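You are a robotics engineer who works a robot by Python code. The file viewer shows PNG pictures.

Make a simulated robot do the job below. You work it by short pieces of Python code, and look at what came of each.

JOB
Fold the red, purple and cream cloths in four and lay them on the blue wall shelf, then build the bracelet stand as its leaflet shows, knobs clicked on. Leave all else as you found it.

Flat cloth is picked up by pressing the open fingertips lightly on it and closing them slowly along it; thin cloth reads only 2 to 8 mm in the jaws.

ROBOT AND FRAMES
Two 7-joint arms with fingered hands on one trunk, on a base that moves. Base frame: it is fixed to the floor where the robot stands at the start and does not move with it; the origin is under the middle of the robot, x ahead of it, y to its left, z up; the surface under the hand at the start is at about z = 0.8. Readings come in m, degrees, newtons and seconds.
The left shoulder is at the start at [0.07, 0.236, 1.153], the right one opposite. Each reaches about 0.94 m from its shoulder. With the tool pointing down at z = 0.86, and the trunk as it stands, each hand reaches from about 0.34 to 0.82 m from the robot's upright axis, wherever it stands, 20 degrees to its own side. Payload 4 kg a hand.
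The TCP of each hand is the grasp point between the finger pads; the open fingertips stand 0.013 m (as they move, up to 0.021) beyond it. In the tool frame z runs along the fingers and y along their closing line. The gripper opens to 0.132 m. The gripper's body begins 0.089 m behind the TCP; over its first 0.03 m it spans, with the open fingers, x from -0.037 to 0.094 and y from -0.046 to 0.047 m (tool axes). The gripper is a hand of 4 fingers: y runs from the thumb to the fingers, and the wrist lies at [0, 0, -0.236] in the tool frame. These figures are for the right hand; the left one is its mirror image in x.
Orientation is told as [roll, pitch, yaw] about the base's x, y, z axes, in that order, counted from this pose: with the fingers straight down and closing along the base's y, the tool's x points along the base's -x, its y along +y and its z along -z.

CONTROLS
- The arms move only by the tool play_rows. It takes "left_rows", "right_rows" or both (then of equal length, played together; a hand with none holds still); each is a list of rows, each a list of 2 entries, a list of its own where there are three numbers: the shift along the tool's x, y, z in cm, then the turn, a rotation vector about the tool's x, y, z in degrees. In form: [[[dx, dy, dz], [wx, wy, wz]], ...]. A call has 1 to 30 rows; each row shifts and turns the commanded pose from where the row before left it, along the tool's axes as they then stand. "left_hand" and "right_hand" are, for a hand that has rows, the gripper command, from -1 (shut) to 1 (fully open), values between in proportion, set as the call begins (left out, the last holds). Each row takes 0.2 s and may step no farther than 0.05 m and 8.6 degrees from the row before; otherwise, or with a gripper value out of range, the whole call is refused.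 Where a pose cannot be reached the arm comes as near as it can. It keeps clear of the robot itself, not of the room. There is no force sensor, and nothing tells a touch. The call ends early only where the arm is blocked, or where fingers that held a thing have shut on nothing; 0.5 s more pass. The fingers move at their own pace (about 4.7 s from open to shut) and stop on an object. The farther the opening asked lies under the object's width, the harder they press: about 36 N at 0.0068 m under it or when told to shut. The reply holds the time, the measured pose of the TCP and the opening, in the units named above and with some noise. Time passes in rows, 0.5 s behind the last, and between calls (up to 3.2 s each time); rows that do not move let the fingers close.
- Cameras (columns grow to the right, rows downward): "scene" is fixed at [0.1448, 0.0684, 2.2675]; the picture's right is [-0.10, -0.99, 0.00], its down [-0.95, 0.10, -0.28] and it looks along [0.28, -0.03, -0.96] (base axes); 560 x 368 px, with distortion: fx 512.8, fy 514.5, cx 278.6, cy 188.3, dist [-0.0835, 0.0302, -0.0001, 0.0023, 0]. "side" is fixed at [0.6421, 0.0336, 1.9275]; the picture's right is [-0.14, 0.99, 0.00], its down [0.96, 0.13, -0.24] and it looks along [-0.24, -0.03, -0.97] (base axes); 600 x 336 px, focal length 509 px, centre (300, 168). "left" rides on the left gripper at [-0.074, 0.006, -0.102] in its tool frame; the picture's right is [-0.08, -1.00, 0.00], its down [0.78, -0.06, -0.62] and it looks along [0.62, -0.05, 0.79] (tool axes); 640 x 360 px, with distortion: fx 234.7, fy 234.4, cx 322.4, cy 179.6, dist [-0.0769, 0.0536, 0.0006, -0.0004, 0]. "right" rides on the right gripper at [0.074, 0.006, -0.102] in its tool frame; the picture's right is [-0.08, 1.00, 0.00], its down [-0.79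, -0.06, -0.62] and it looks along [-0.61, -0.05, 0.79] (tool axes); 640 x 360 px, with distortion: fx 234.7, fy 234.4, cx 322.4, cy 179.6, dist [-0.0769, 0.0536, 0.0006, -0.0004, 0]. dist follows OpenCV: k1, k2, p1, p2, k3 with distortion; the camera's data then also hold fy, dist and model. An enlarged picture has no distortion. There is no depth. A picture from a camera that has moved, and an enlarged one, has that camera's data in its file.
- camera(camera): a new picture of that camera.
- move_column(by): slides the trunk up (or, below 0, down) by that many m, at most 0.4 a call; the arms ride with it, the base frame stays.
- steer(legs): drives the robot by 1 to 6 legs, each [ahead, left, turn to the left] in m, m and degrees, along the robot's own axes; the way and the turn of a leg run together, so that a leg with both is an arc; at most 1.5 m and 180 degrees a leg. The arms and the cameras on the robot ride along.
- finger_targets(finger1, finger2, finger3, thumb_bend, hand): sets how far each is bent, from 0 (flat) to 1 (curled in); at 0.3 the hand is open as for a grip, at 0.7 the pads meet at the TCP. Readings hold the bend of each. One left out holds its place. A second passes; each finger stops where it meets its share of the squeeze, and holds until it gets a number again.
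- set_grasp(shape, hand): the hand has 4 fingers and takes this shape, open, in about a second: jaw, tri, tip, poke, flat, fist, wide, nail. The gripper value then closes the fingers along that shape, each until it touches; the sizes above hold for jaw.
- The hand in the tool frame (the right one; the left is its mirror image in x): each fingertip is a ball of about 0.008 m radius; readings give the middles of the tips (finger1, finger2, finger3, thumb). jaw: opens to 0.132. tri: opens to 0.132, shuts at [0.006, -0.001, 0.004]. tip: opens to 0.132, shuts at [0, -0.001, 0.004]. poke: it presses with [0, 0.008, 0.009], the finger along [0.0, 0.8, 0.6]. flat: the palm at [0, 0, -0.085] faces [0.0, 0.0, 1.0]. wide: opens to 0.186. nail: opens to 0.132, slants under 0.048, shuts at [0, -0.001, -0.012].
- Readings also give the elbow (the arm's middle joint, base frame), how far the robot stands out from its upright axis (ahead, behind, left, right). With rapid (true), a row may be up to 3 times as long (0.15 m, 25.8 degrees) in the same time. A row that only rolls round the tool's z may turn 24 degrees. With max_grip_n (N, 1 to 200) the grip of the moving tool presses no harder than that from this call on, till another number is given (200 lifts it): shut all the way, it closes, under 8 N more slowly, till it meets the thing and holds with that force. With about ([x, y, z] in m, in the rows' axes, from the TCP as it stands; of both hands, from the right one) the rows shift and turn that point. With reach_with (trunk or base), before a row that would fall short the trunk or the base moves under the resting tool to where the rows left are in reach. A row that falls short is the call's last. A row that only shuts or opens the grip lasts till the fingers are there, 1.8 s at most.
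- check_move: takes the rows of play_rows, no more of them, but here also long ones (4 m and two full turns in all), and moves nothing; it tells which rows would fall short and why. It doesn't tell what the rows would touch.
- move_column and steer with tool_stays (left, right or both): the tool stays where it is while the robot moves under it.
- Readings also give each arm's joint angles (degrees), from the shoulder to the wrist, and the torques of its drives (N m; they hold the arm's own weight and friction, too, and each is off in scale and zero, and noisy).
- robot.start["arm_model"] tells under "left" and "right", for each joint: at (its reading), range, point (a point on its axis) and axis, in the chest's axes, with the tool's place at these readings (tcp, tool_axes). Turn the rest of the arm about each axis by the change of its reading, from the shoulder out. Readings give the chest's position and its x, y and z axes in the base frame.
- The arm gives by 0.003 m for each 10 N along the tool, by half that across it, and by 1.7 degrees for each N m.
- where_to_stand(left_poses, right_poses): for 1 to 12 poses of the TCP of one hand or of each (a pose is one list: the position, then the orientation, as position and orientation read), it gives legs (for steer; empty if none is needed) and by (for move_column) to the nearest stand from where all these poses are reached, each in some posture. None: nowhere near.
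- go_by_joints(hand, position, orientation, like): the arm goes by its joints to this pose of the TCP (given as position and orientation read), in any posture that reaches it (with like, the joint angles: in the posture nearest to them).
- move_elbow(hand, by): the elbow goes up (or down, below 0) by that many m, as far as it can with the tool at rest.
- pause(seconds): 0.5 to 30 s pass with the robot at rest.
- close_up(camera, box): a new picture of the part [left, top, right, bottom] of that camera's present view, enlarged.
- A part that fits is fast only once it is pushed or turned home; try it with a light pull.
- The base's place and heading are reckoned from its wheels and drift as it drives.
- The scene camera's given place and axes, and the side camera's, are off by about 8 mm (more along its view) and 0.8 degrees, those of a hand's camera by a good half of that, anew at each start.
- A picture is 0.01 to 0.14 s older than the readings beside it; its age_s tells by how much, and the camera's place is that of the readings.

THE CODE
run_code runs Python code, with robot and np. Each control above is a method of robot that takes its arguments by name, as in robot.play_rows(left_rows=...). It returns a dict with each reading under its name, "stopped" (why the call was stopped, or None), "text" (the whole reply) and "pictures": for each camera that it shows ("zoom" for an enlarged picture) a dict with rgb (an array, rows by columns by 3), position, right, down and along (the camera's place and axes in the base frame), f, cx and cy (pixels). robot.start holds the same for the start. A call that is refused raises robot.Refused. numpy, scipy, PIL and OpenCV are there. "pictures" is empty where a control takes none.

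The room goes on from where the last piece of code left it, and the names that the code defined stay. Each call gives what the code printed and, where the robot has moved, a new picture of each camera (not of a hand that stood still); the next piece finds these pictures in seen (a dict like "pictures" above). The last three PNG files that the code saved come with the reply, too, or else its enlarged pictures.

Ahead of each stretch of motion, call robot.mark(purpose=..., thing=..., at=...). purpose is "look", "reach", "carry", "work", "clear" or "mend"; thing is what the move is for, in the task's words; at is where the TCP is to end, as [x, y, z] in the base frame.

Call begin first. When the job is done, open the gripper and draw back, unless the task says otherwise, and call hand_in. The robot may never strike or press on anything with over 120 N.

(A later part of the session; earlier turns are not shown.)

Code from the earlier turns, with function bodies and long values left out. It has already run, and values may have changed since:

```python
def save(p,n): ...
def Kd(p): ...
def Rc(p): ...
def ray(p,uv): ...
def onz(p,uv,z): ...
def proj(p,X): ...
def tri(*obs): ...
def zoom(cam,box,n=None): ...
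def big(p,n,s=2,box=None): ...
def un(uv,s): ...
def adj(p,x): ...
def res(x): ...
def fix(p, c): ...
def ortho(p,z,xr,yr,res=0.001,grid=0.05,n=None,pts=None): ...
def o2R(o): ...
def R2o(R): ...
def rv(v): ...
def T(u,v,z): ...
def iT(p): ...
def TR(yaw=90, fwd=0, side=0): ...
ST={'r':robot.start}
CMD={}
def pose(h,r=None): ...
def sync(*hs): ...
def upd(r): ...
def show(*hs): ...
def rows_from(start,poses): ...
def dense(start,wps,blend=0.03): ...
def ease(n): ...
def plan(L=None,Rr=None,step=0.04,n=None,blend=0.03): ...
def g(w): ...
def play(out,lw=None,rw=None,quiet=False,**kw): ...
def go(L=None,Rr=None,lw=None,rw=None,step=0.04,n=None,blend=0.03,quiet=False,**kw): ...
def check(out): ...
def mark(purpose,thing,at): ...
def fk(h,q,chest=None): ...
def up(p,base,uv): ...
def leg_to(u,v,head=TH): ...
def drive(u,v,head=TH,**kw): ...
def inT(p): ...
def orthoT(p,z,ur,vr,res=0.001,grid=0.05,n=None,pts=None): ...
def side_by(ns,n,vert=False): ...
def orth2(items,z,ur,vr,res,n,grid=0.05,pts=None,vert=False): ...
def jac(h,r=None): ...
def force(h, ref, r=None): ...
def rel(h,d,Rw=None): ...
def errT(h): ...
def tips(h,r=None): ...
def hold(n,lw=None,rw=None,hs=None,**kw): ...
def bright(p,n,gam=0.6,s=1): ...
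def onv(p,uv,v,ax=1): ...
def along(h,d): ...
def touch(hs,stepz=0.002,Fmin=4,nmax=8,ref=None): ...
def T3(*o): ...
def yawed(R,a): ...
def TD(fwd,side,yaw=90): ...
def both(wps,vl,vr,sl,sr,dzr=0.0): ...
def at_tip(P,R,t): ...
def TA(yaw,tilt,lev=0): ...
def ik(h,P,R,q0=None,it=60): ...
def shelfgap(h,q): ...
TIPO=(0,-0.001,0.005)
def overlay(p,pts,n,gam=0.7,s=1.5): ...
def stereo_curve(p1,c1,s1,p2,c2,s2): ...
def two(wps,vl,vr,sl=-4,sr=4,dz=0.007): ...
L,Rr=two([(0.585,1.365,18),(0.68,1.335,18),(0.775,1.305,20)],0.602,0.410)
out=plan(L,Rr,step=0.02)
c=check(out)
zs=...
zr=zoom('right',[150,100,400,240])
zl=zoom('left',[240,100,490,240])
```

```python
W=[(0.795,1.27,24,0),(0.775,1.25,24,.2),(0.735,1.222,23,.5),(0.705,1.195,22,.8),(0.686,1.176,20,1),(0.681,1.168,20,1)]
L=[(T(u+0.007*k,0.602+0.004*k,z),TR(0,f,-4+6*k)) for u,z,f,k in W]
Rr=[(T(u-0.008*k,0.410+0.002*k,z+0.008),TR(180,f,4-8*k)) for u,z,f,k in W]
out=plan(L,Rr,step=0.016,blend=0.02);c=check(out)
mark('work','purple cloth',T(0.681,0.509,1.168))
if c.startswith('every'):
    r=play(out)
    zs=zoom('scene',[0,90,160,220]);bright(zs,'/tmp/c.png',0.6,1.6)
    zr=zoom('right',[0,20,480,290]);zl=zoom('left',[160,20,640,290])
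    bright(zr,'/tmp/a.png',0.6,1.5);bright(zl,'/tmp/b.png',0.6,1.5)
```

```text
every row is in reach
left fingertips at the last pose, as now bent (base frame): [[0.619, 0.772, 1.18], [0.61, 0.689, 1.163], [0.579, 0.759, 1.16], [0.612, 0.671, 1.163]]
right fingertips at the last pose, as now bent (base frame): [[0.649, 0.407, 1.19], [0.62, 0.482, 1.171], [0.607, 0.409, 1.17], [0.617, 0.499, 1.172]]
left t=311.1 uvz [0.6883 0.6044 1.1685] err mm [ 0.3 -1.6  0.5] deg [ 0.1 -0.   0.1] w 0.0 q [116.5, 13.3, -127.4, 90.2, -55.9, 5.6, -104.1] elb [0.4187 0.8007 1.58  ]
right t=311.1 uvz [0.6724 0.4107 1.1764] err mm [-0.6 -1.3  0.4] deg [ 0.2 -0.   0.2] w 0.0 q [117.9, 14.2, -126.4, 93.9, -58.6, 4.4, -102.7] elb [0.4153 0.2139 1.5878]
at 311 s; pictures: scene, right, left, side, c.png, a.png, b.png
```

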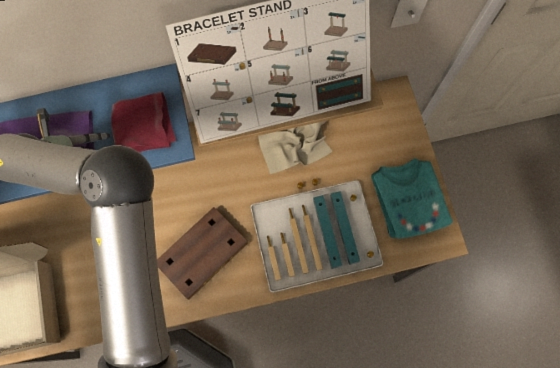

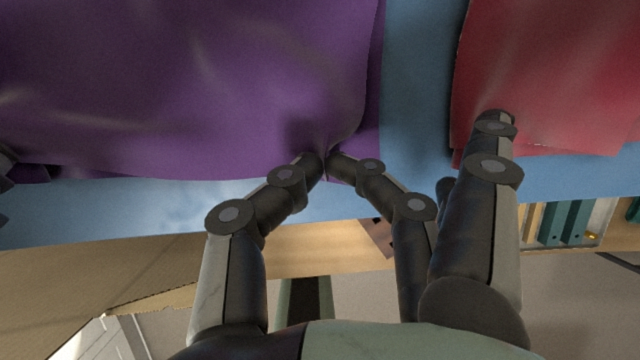

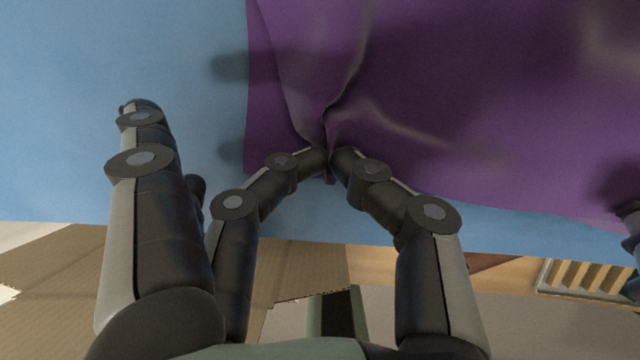

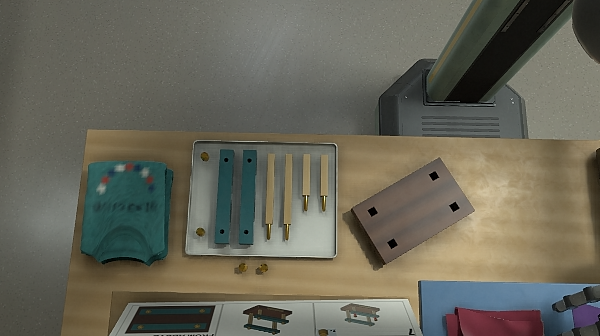

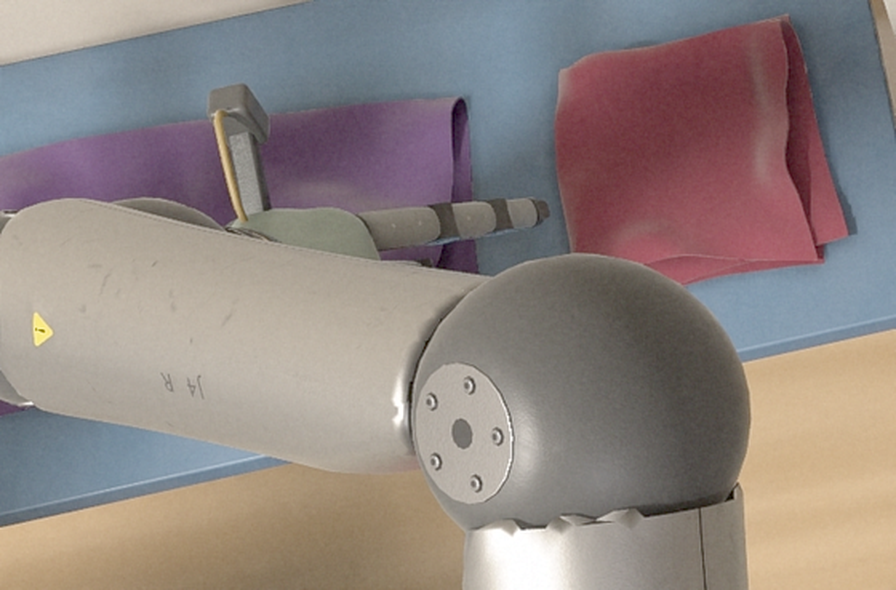

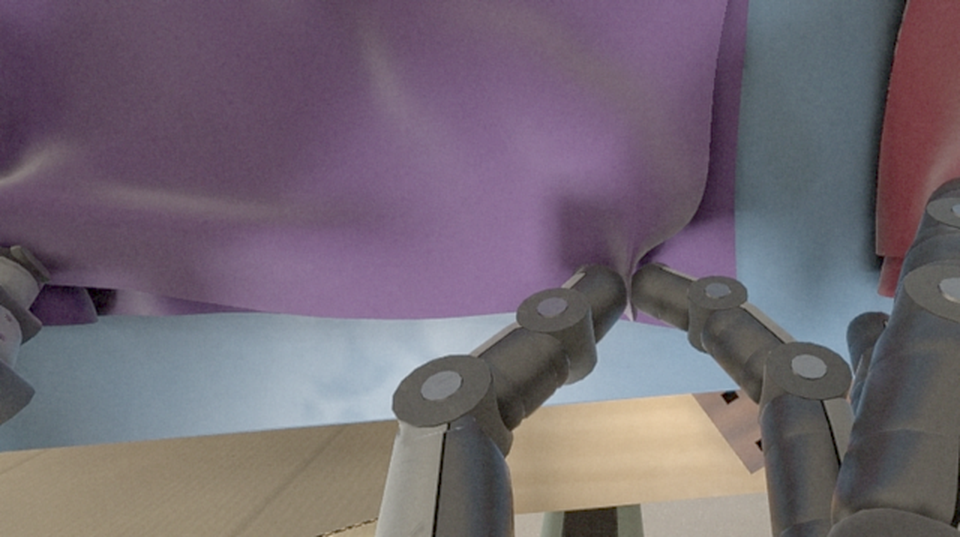

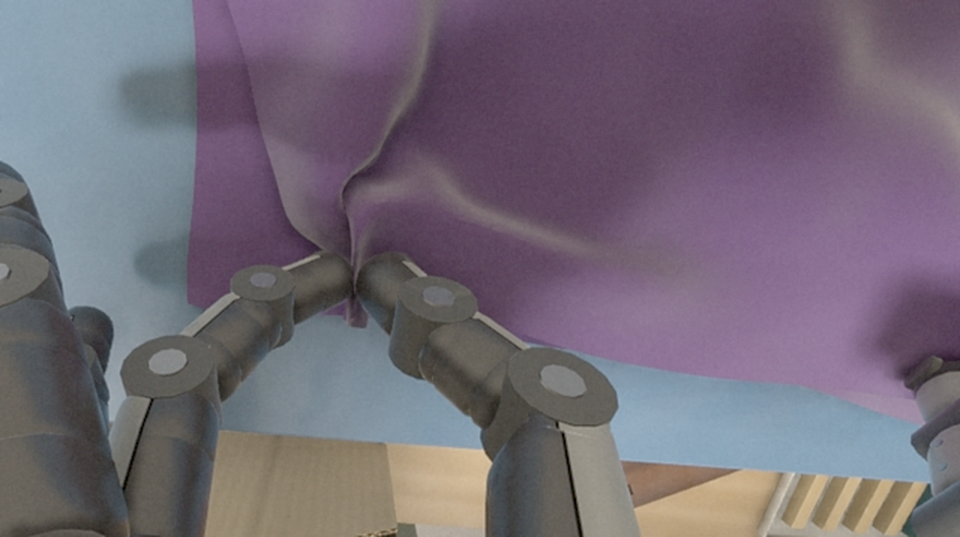

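```python
zr=zoom('right',[0,120,130,230]);bright(zr,'/tmp/a.png',0.5,1.5)
zl=zoom('left',[260,110,400,220]);bright(zl,'/tmp/b.png',0.5,1.5)
zr2=zoom('right',[270,110,410,220]);bright(zr2,'/tmp/c.png',0.5,1.5)
pl_=seen['left'];pr_=seen['right']
for uv in((245,172),(250,0)): print('L',uv,iT(onz(pl_,uv,1.126)))
for uv in((378,150),(385,0),(355,186)): print('R',uv,iT(onz(pr_,uv,1.133)))
```

```text
L (245, 172) [0.6707 0.661  1.126 ]
L (250, 0) [0.7797 0.6559 1.126 ]
R (378, 150) [0.6727 0.369  1.133 ]
R (385, 0) [0.7653 0.3644 1.133 ]
R (355, 186) [0.6466 0.3864 1.133 ]
at 311 s; pictures: a.png, b.png, c.png
```

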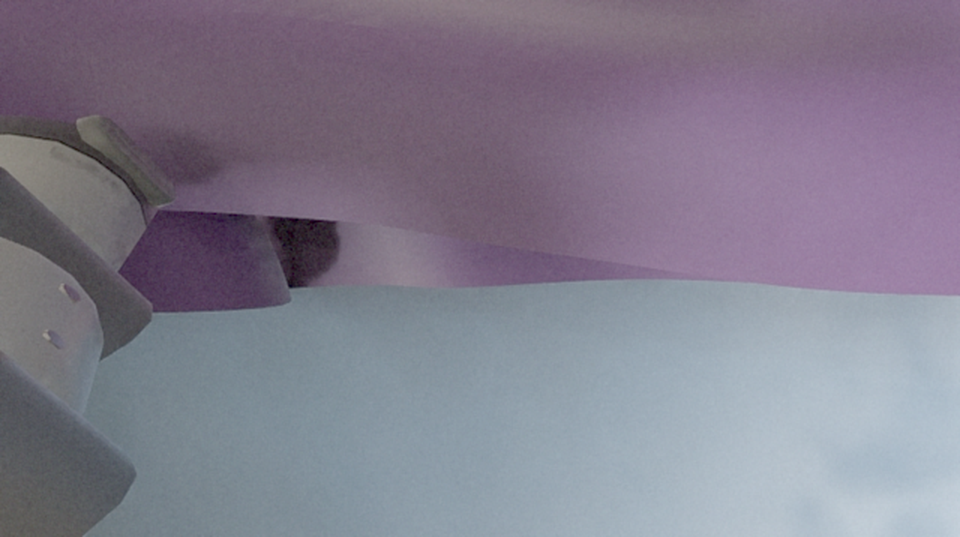

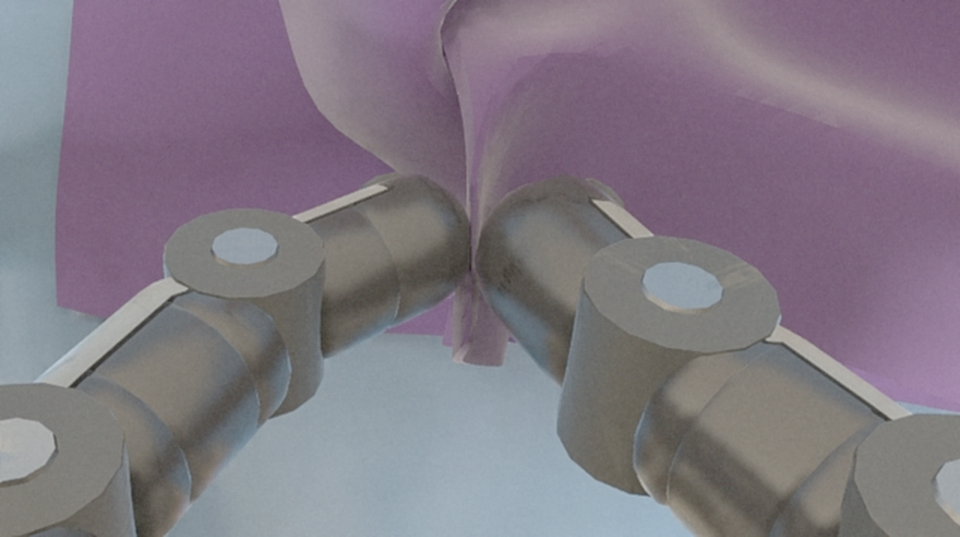

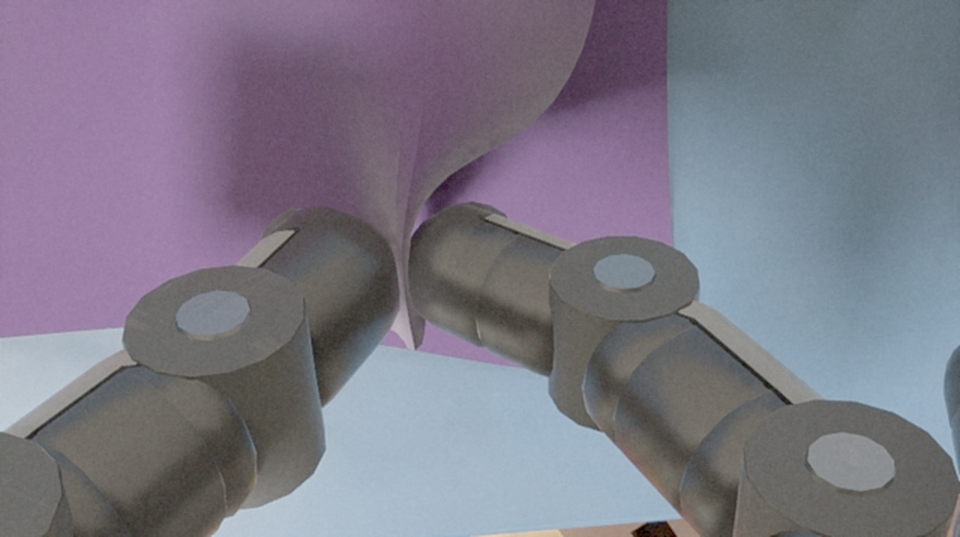

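```python
mark('work','purple cloth',T(0.673,0.412,1.17))
r=go(None,[rel('right',[-0.002,0.0,-0.007])],n=2,quiet=True)
r=hold(5,rw=0.03,quiet=True)
mark('clear','purple cloth',T(0.505,0.26,1.245))
r=go(None,[rel('right',[-0.004,0,0.03]),(T(0.60,0.35,1.235),TR(180,18,0)),(T(0.505,0.26,1.245),TR(180,16,4))],rw=0.036,step=0.045,blend=0.02)
zs=zoom('scene',[0,90,160,220]);bright(zs,'/tmp/c.png',0.6,1.6)
p,R=CMD['left'];tp=iT(p+R@np.array(TIPO));print(tp)
out=plan([at_tip(tp+[0,0,0.004],TR(0,17,16),TIPO),at_tip(tp+[0,0,0.002],TR(0,16,26),TIPO)],step=0.02);c=check(out)
```

```text
right t=316.7 uvz [0.5042 0.2583 1.2453] err mm [-0.8 -1.7  0.3] deg [ 0. -0. -0.] w 0.0365 q [137.0, 56.3, -124.9, 132.3, -69.0, 7.6, -106.4] elb [ 0.2631 -0.0001  1.588 ]
[0.6897 0.6052 1.1633]
every row is in reach
left fingertips at the last pose, as now bent (base frame): [[0.622, 0.759, 1.215], [0.61, 0.689, 1.168], [0.579, 0.753, 1.196], [0.612, 0.673, 1.16]]
at 317 s; pictures: scene, right, side, c.png
```

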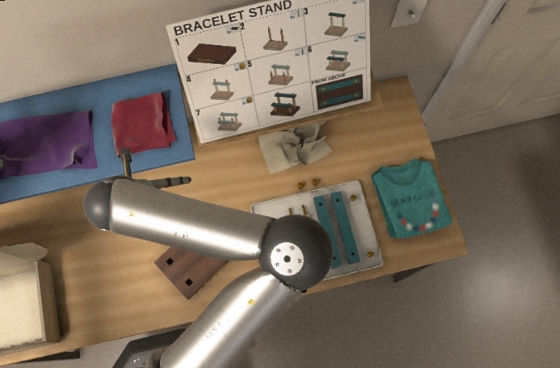

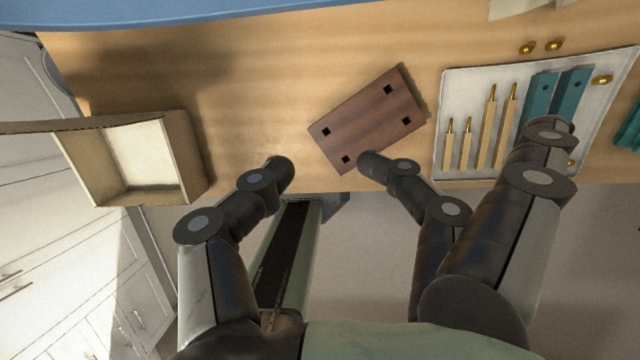

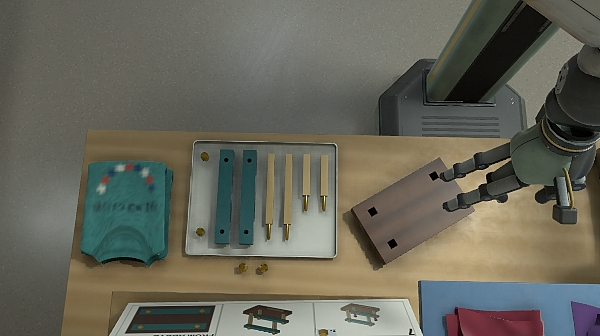

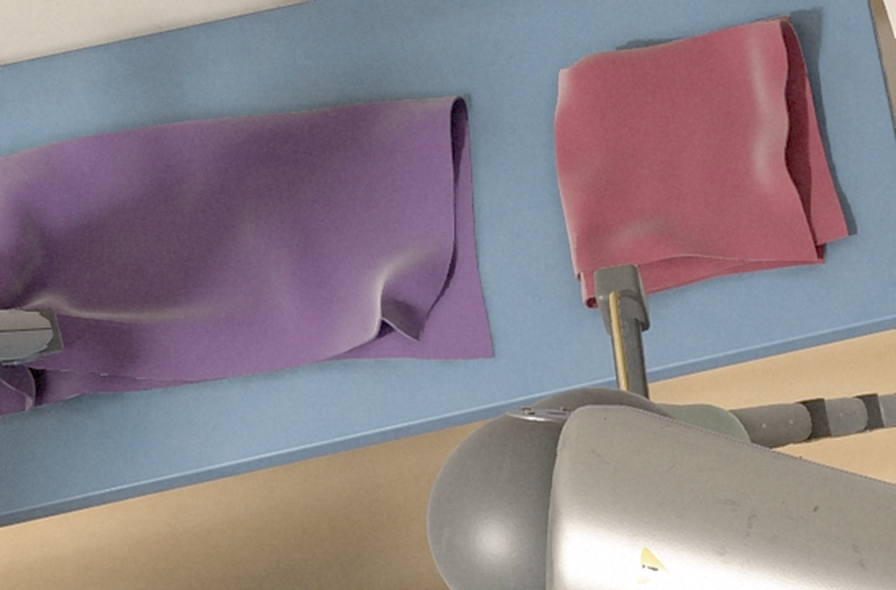

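```python
mark('work','purple cloth',T(0.69,0.607,1.16))
out=plan([at_tip(tp+[0,0.001,0.006],TR(0,16,18),TIPO),at_tip(tp+[0,0.004,0.004],TR(0,14,36),TIPO)],step=0.025);c=check(out)
if c.startswith('every'):
    r=play(out);print(tips('left'))
    zl=zoom('left',[200,60,440,240]);bright(zl,'/tmp/b.png',0.5,1.5)
    zs=zoom('scene',[0,90,160,220]);bright(zs,'/tmp/c.png',0.6,1.6)
```

```text
every row is in reach
left fingertips at the last pose, as now bent (base frame): [[0.623, 0.754, 1.228], [0.609, 0.693, 1.171], [0.579, 0.751, 1.211], [0.611, 0.678, 1.161]]
left t=319.6 uvz [0.6883 0.6056 1.1723] err mm [-0.2 -1.5  0.5] deg [ 0.3 -0.1 -0. ] w 0.0 q [109.0, -19.0, -140.4, 57.6, -81.8, 19.2, -117.9] elb [0.4146 0.6131 1.5259]
[[0.7105 0.6734 1.2283]
 [0.6901 0.613  1.171 ]
 [0.6668 0.6743 1.2108]
 [0.6893 0.599  1.161 ]]
at 320 s; pictures: scene, left, side, b.png, c.png
```

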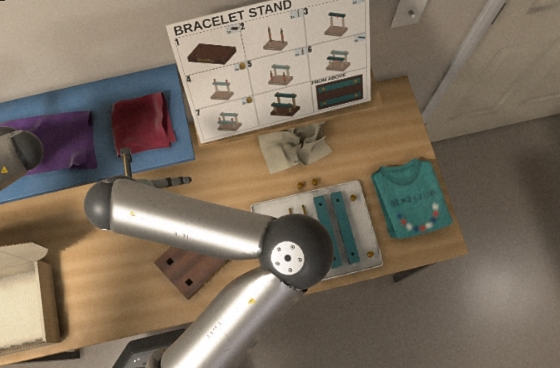

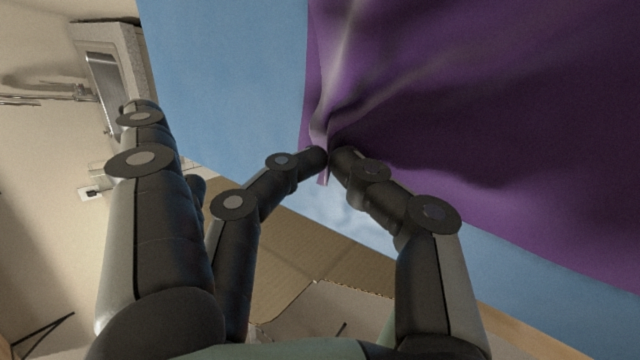

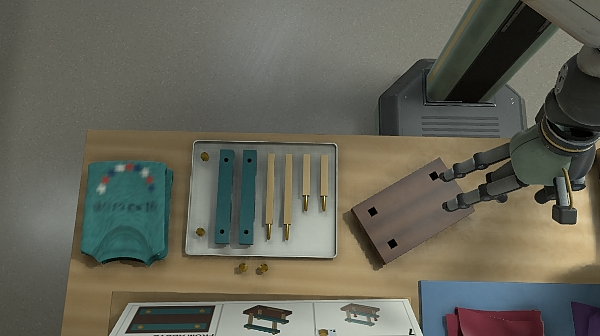

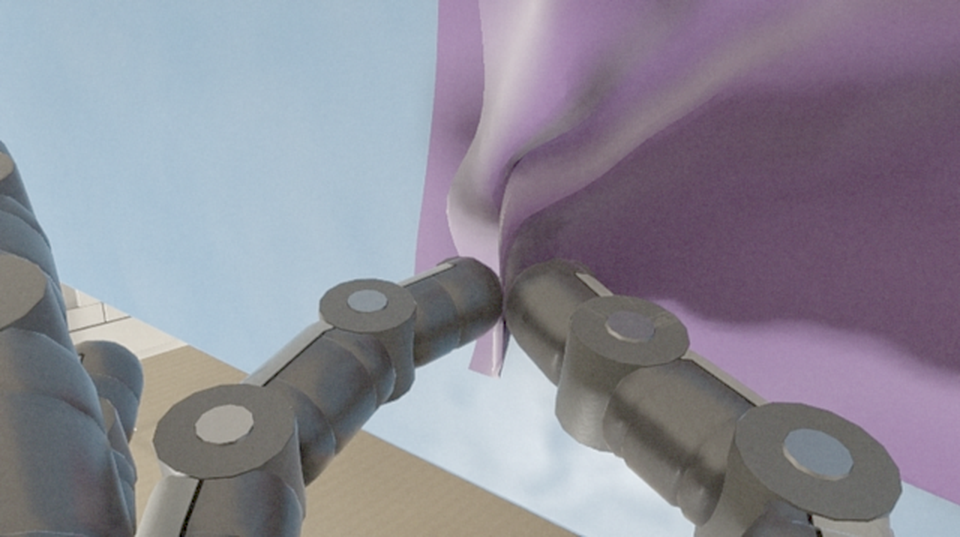

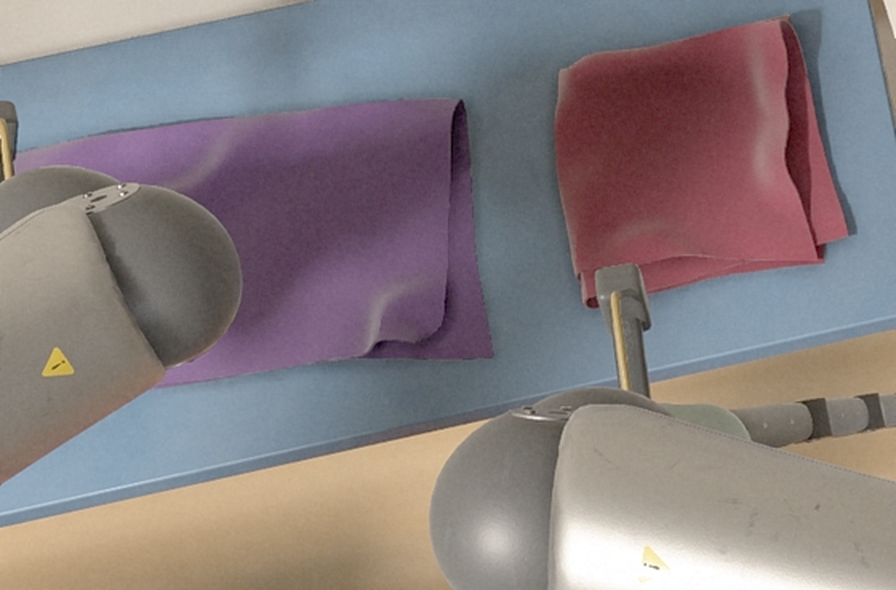

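```python
show()
r=go([rel('left',[0.002,0.0,-0.012])],n=3,quiet=True)
r=hold(4,lw=0.016,quiet=True)
mark('reach','purple cloth',T(0.738,0.632,1.18))
out=plan([rel('left',[0,0,0.022]),(T(0.735,0.628,1.195),TR(0,12,-1))],step=0.035,blend=0.012);c=check(out)
r=play(out,lw=0.04)
zl=zoom('left',[120,0,600,270]);bright(zl,'/tmp/b.png',0.5,1.5)
zs=zoom('scene',[0,90,160,220]);bright(zs,'/tmp/c.png',0.6,1.6)
orth2([r['pictures']['left']],1.129,(0.62,0.86),(0.40,0.74),0.0004,'/tmp/a.png',0.02) if r['pictures'] else None
```

```text
left t=319.6 uvz [0.6883 0.6056 1.1723] err mm [-0.2 -1.5  0.5] deg [ 0.3 -0.1 -0. ] w 0.0 q [109.0, -19.0, -140.4, 57.6, -81.8, 19.2, -117.9] elb [0.4146 0.6131 1.5259]
right t=319.6 uvz [0.5038 0.2577 1.2451] err mm [-1.2 -2.3  0.1] deg [ 0. -0. -0.] w 0.0365 q [137.0, 56.1, -124.9, 132.4, -68.9, 7.5, -106.2] elb [0.2643 0.0008 1.589 ]
every row is in reach
left fingertips at the last pose, as now bent (base frame): [[0.661, 0.813, 1.209], [0.652, 0.727, 1.191], [0.617, 0.806, 1.197], [0.655, 0.693, 1.193]]
left t=325.6 uvz [0.7344 0.6266 1.1959] err mm [-0.6 -1.4  0.9] deg [-0.1 -0.2 -0.1] w 0.0402 q [112.9, 11.9, -124.9, 69.1, -61.3, 21.4, -120.5] elb [0.4277 0.7917 1.5621]
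at 326 s; pictures: scene, left, side, b.png, c.png
```

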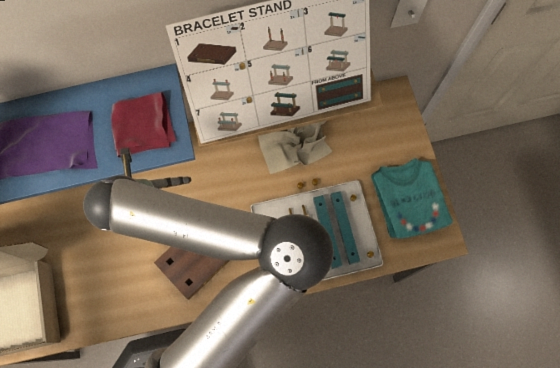

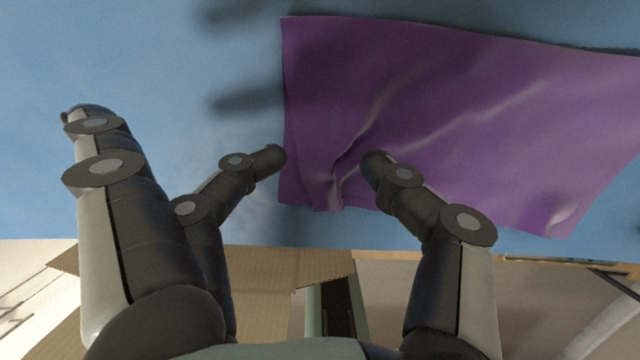

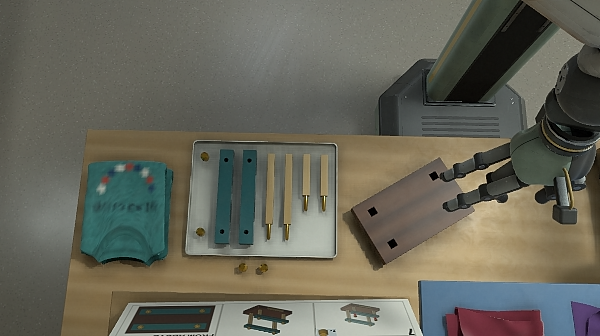

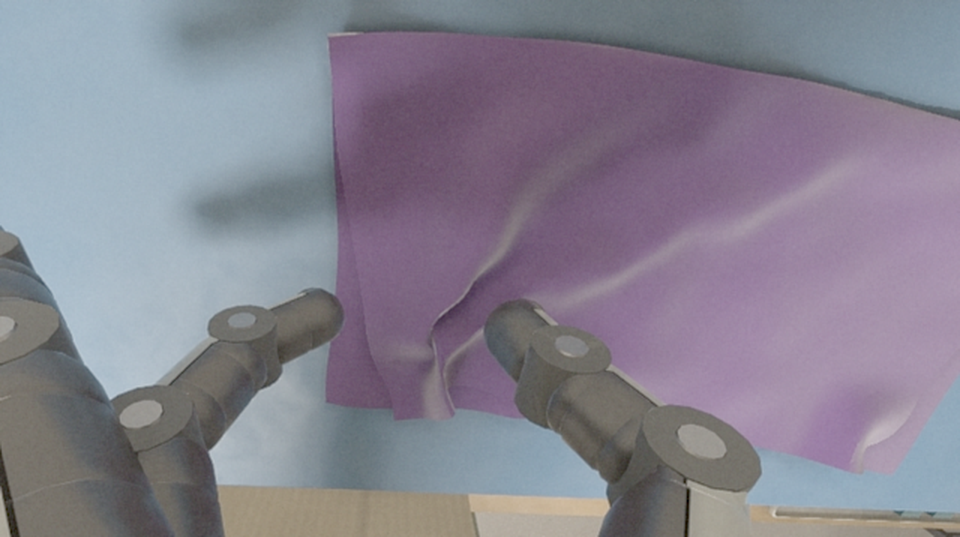

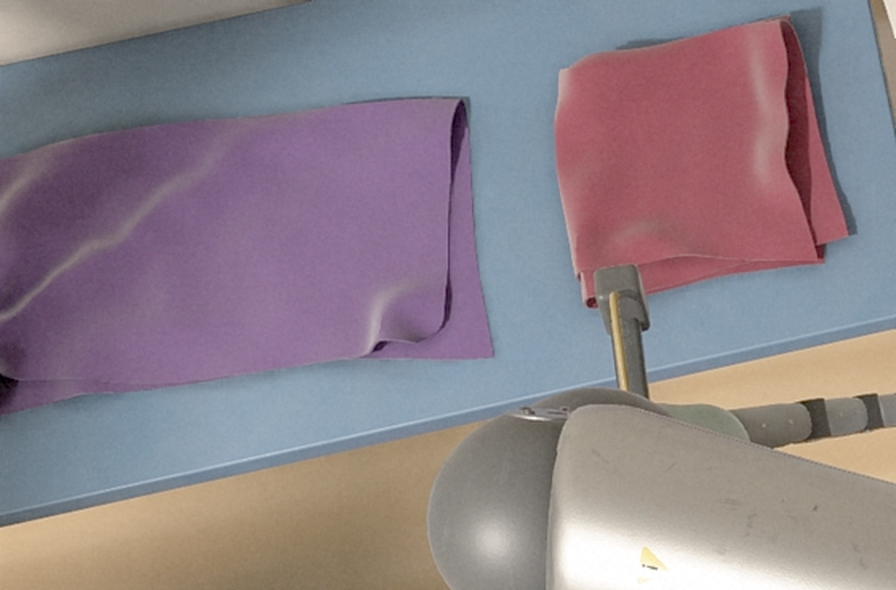

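```python
pl_=seen['left']
orth2([pl_],1.129,(0.62,0.86),(0.32,0.72),0.0004,'/tmp/a.png',0.02)
for uv,z in(((330,37),1.14),((327,403),1.126),((337,200),1.126),((352,240),1.13),((395,420),1.13),((897,473),1.126),((600,45),1.14),((820,85),1.14)): print(uv,iT(onz(zl,un(uv,1.5),z)))
zsf=fix(zs,'scene')
for uv,z in(((492,358),1.126),((463,100),1.14),((468,150),1.126),((440,335),1.13),((595,308),1.126),((560,72),1.135),((555,130),1.135)): print('sc',uv,iT(onz(zsf,un(uv,1.6),z)))
```

```text
(330, 37) [0.8115 0.6563 1.14  ]
(327, 403) [0.6696 0.6601 1.126 ]
(337, 200) [0.7616 0.6556 1.126 ]
(352, 240) [0.7475 0.6492 1.13  ]
(395, 420) [0.6644 0.6275 1.13  ]
(897, 473) [0.6419 0.3537 1.126 ]
(600, 45) [0.8162 0.5711 1.14  ]
(820, 85) [0.8112 0.4944 1.14  ]
sc (492, 358) [0.6412 0.3753 1.126 ]
sc (463, 100) [0.7866 0.3677 1.14  ]
sc (468, 150) [0.764  0.3727 1.126 ]
sc (440, 335) [0.6587 0.3992 1.13  ]
sc (595, 308) [0.6568 0.3183 1.126 ]
sc (560, 72) [0.794  0.3155 1.135 ]
sc (555, 130) [0.7602 0.3228 1.135 ]
at 326 s; pictures: a.png
```

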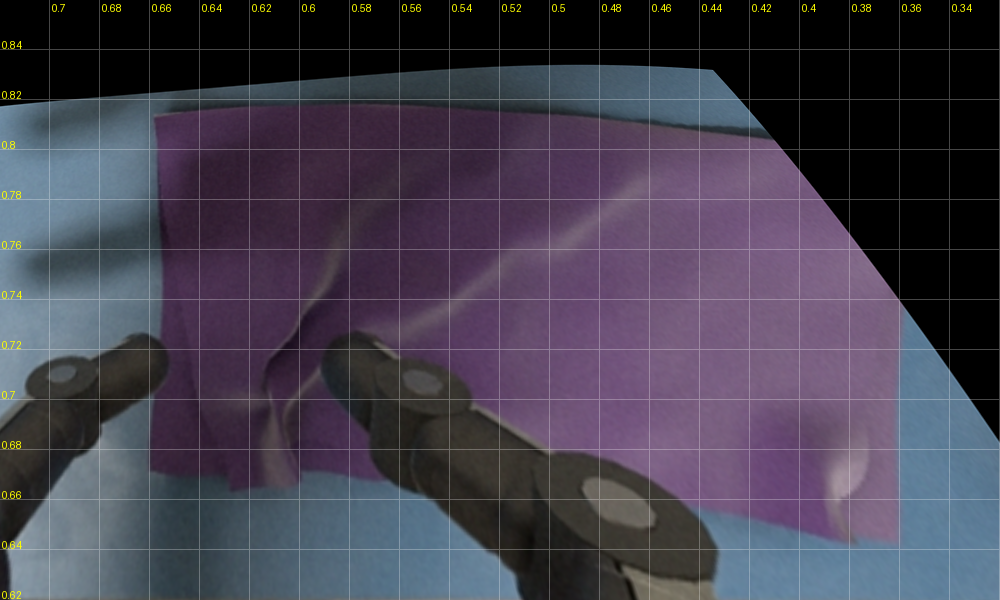

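```python
mark('reach','purple cloth',T(0.738,0.617,1.143))
r=drive(0.07,0.37,tool_stays='left')
pl_=robot.camera(camera='left')['pictures']['left']
orth2([pl_],1.129,(0.62,0.86),(0.32,0.72),0.0004,'/tmp/a.png',0.02)
```

```text
base uv [0.0689 0.3693] 7.0
left t=329.6 uvz [0.7339 0.627  1.1954] err mm [0. 0. 0.] deg [0. 0. 0.] w 0.0402 q [118.3, 32.4, -128.5, 84.7, -60.6, 16.5, -127.9] elb [0.4192 0.7717 1.572 ]
right t=329.6 uvz [0.5391 0.1189 1.2452] err mm [0. 0. 0.] deg [0. 0. 0.] w 0.0365 q [137.0, 56.3, -125.0, 132.3, -68.9, 7.5, -106.4] elb [ 0.2973 -0.1392  1.5882]
at 330 s; pictures: scene, right, side, a.png
```

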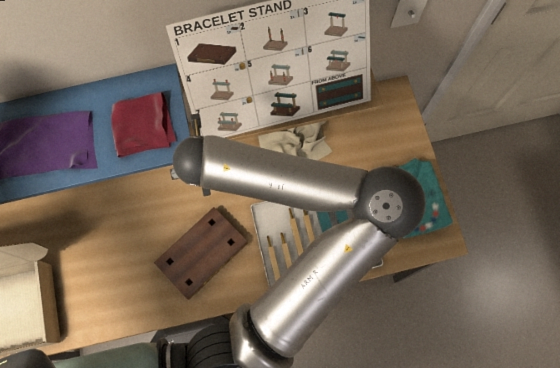

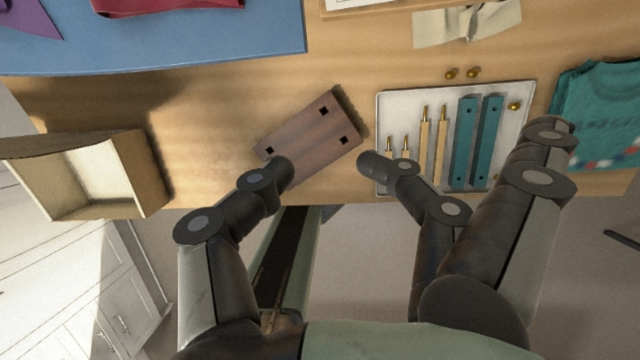

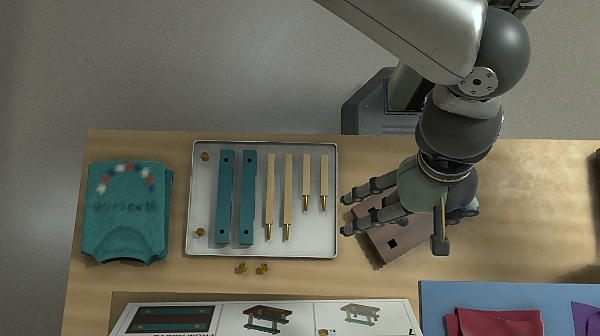

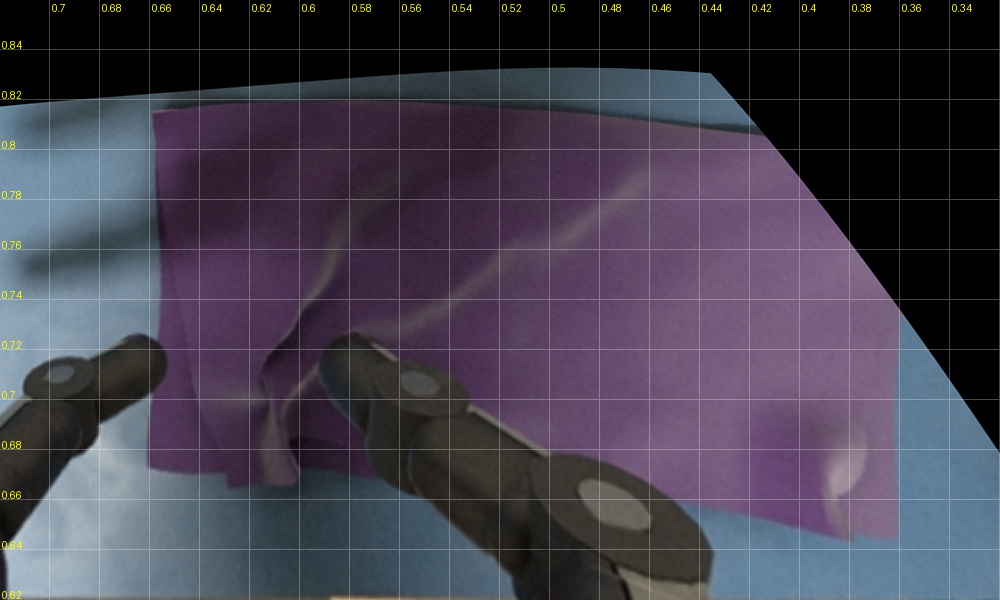

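```python
ref=ST['r'];RL=TA(0,8,-1.0)
r=go([at_tip((0.741,0.6185,1.155),RL,TIPO),at_tip((0.741,0.6185,1.137),RL,TIPO)],lw=0.044,step=0.014,blend=0.005)
F=force('left',ref);print(tips('left'),F)
if F[2]<8: touch(['left'],0.002,8,4,ref)
print(tips('left'))
zl=zoom('left',[200,60,460,240]);bright(zl,'/tmp/a.png',0.55,1.5)
```

```text
left t=331.3 uvz [0.7406 0.6196 1.1457] err mm [ 0.3 -0.   3.8] deg [ 0.3 -0.3 -0.1] w 0.0443 q [110.2, 28.6, -126.3, 76.2, -61.8, 17.4, -131.2] elb [0.4448 0.7505 1.5351]
[[0.763  0.7199 1.1582]
 [0.7414 0.6481 1.1416]
 [0.7164 0.7164 1.1488]
 [0.7412 0.5884 1.1442]] [0.3461 0.6377 5.8512]
0 left z cmd 1.1399 meas 1.1457 F [-0.5  0.8 12. ]
[[0.7628 0.7192 1.1588]
 [0.7416 0.6483 1.1408]
 [0.7172 0.7186 1.1502]
 [0.7411 0.5877 1.144 ]]
at 332 s; pictures: scene, left, side, a.png
```

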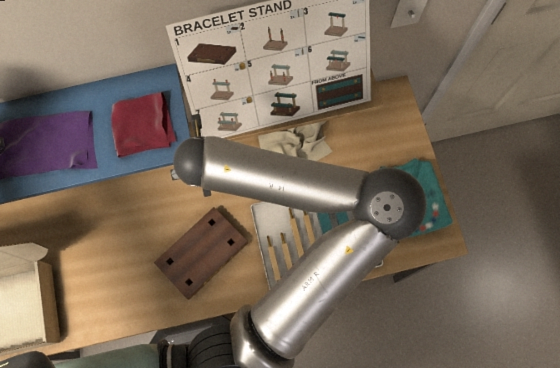

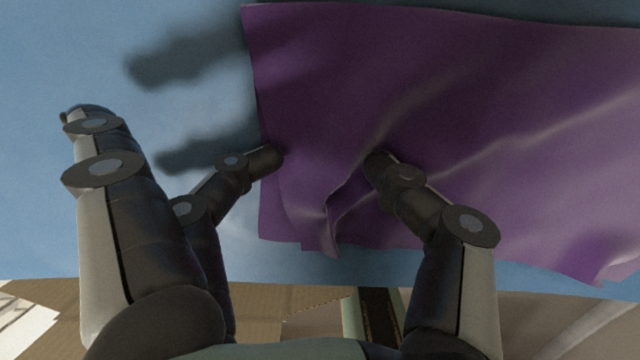

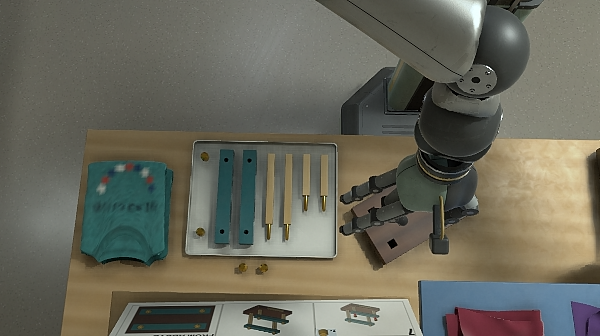

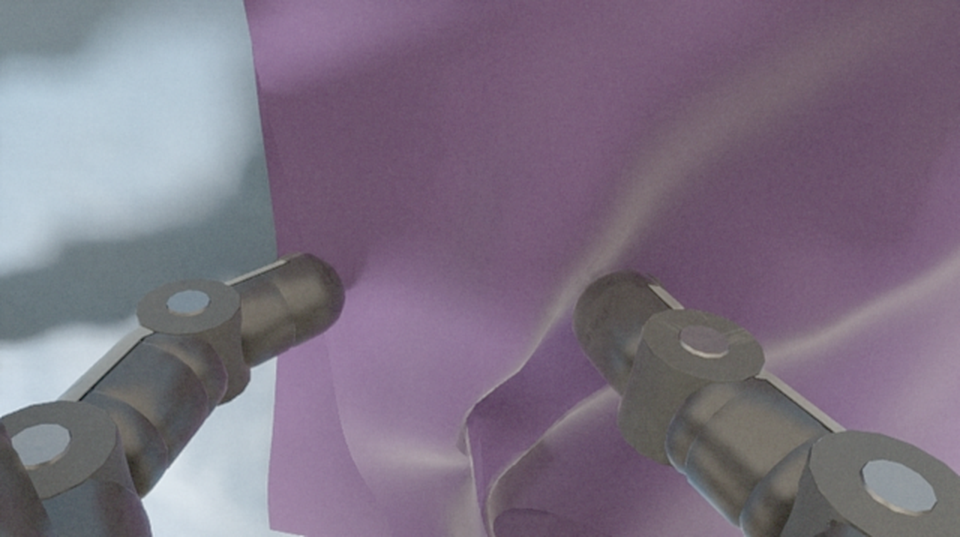

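```python
show('left')
p,R=CMD['left'];RL=TA(0,8,-0.5)
r=go([(p+[0,0,0.0005],RL)],n=1)
r=hold(9,lw=0.0,max_grip_n=20)
print(tips('left'),force('left',ref),r['left_bend'])
zl=zoom('left',[200,60,460,240]);bright(zl,'/tmp/a.png',0.55,1.5)
```

```text
left t=332.0 uvz [0.7405 0.6189 1.1457] err mm [ 0.2 -0.7  5.8] deg [ 0.6 -0.3 -0. ] w 0.0443 q [110.1, 28.4, -126.3, 76.1, -61.8, 17.3, -131.1] elb [0.4456 0.7493 1.535 ]
left t=332.7 uvz [0.7406 0.6187 1.1458] err mm [ 0.3 -0.9  5.4] deg [ 0.8 -0.   0. ] w 0.0435 q [110.2, 27.7, -126.5, 75.7, -62.5, 17.4, -131.0] elb [0.4462 0.7454 1.5358]
left t=337.9 uvz [0.7407 0.6193 1.1435] err mm [ 0.4 -0.2  3.1] deg [ 0.3 -0.2 -0.1] w 0.0119 q [110.0, 28.2, -126.4, 76.1, -61.9, 17.2, -131.0] elb [0.4454 0.7483 1.5339]
[[0.7648 0.6975 1.1428]
 [0.741  0.6402 1.1414]
 [0.7184 0.7004 1.1361]
 [0.7412 0.6207 1.143 ]] [0.4769 0.3273 5.2552] [0.26, 0.63, 0.23, 0.7]
at 338 s; pictures: scene, left, side, a.png
```

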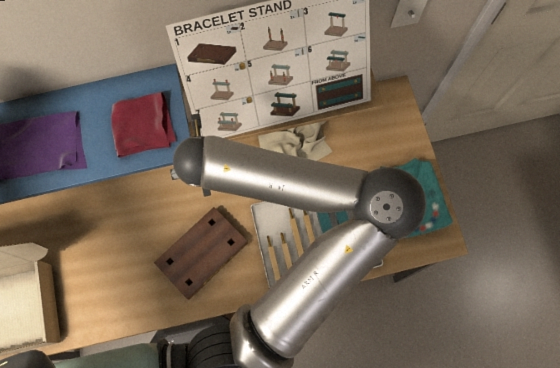

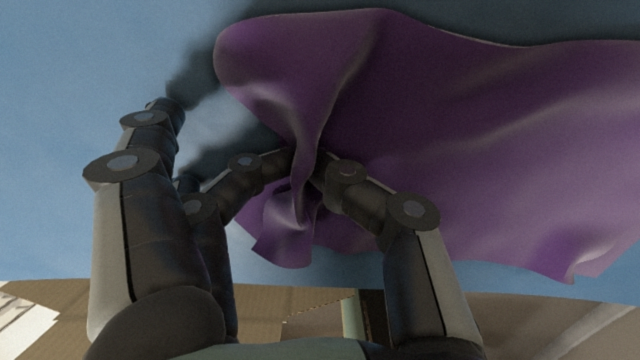

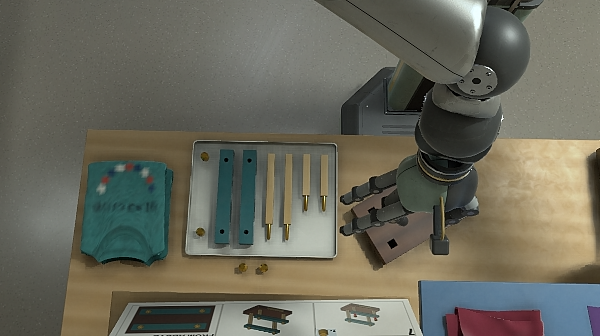

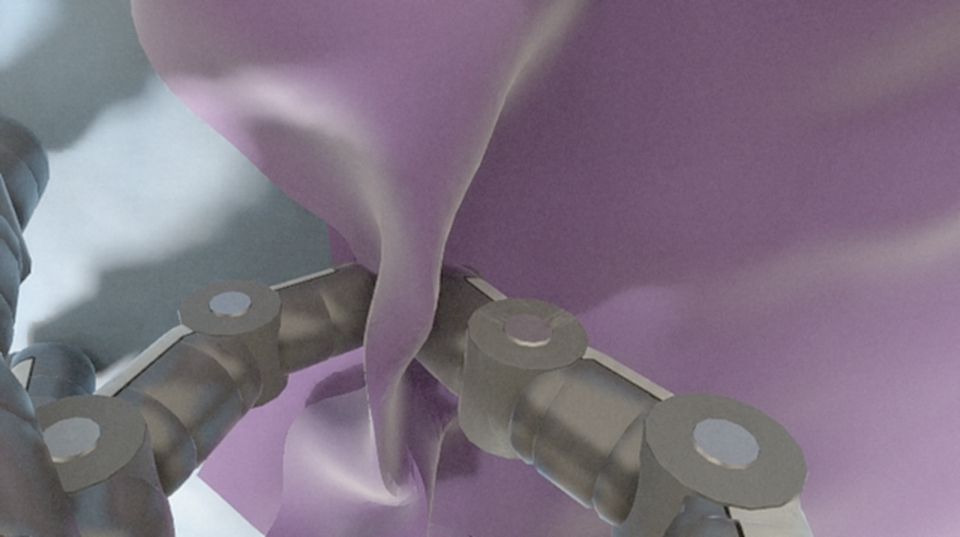

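```python
mark('work','purple cloth',T(0.725,0.44,1.165))
r=go([rel('left',[0,-0.002,0.022]),(T(0.739,0.592,1.205),TR(0,8,0))],step=0.016,blend=0.012)
print(tips('left'),r['left_bend'])
zl=zoom('left',[120,0,600,300]);bright(zl,'/tmp/a.png',0.55,1.5)
zs=zoom('scene',[0,90,160,220]);bright(zs,'/tmp/c.png',0.6,1.6)
```

```text
left t=340.2 uvz [0.7395 0.5908 1.2053] err mm [ 0.5 -1.2  0.3] deg [ 0.1 -0.1 -0.1] w 0.0065 q [115.4, 25.2, -124.0, 76.1, -67.8, 21.1, -129.5] elb [0.4415 0.7307 1.5669]
[[0.7635 0.6689 1.205 ]
 [0.7398 0.6104 1.2019]
 [0.7175 0.6696 1.1986]
 [0.7396 0.5922 1.2037]] [0.26, 0.63, 0.26, 0.7]
at 340 s; pictures: scene, left, side, a.png, c.png
```

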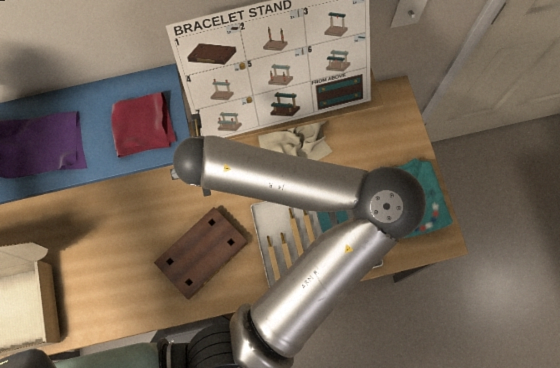

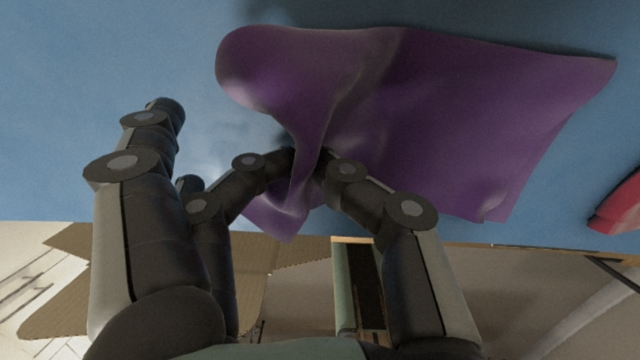

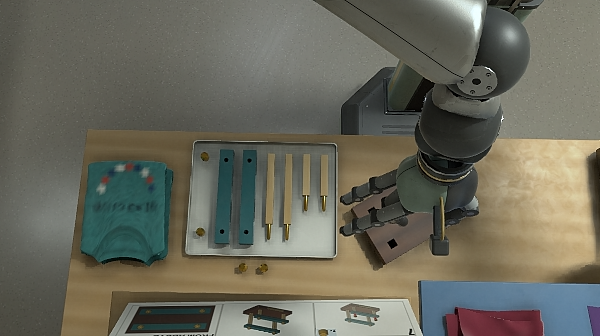

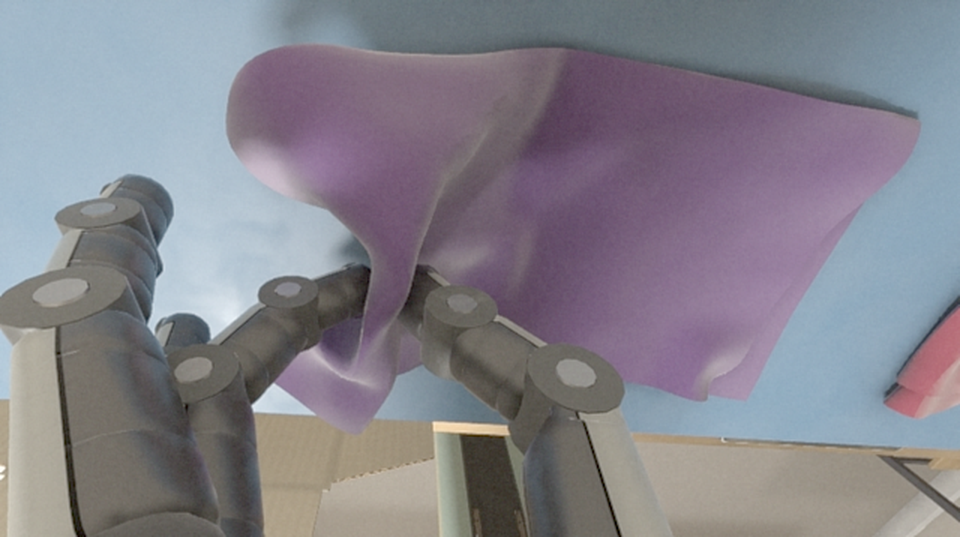

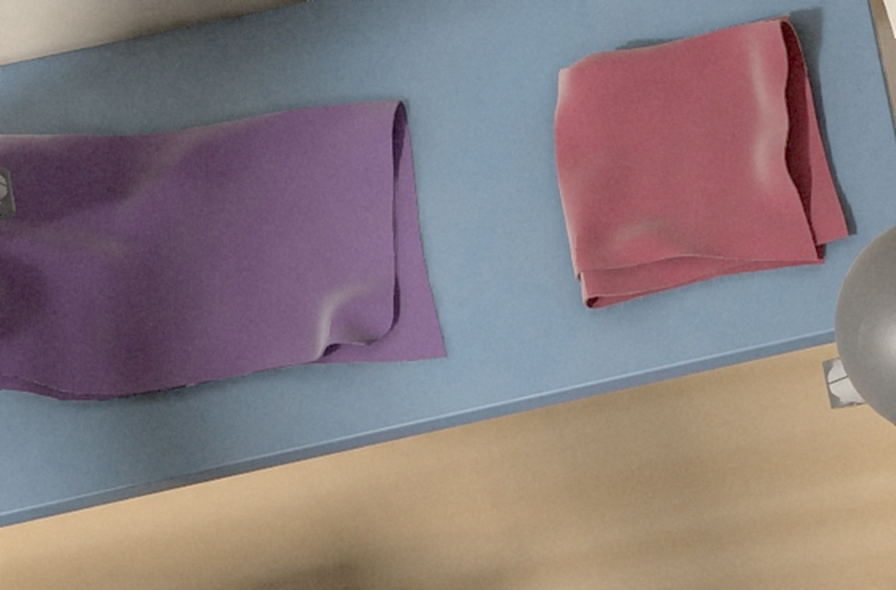

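```python
zsf=fix(zs,'scene')
for uv,z in(((444,357),1.126),((403,103),1.14),((412,150),1.126),((250,370),1.128),((250,115),1.14)): print('sc',uv,iT(onz(zsf,un(uv,1.6),z)))
for uv,z in(((748,399),1.126),((918,119),1.14),((860,210),1.126),((590,378),1.128),((700,70),1.14)): print('L',uv,iT(onz(zl,un(uv,1.5),z)))
out=plan([(T(0.737,0.545,1.218),TR(0,8,2)),(T(0.732,0.495,1.205),TR(0,8,4)),(T(0.728,0.462,1.175),TR(0,8,6))],step=0.016,blend=0.02);c=check(out)
if c.startswith('every'):
    r=play(out)
    zl=zoom('left',[120,0,600,300]);bright(zl,'/tmp/a.png',0.55,1.5)
    zs=zoom('scene',[0,90,160,220]);bright(zs,'/tmp/c.png',0.6,1.6)
```

```text
sc (444, 357) [0.6476 0.3999 1.126 ]
sc (403, 103) [0.7922 0.3995 1.14  ]
sc (412, 150) [0.7709 0.4024 1.126 ]
sc (250, 370) [0.6629 0.4997 1.128 ]
sc (250, 115) [0.804  0.4808 1.14  ]
L (748, 399) [0.6493 0.3828 1.126 ]
L (918, 119) [0.8021 0.3997 1.14  ]
L (860, 210) [0.764  0.3851 1.126 ]
L (590, 378) [0.6598 0.4848 1.128 ]
L (700, 70) [0.8114 0.4919 1.14  ]
every row is in reach
left fingertips at the last pose, as now bent (base frame): [[0.681, 0.626, 1.183], [0.665, 0.566, 1.173], [0.635, 0.622, 1.177], [0.667, 0.547, 1.173]]
left t=343.4 uvz [0.7287 0.4606 1.1754] err mm [ 0.7 -1.4  0.4] deg [-0.1 -0.2  0. ] w 0.0065 q [110.5, 6.7, -121.2, 70.0, -71.1, 18.7, -117.9] elb [0.472  0.6202 1.55  ]
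at 343 s; pictures: scene, left, side, a.png, c.png
```

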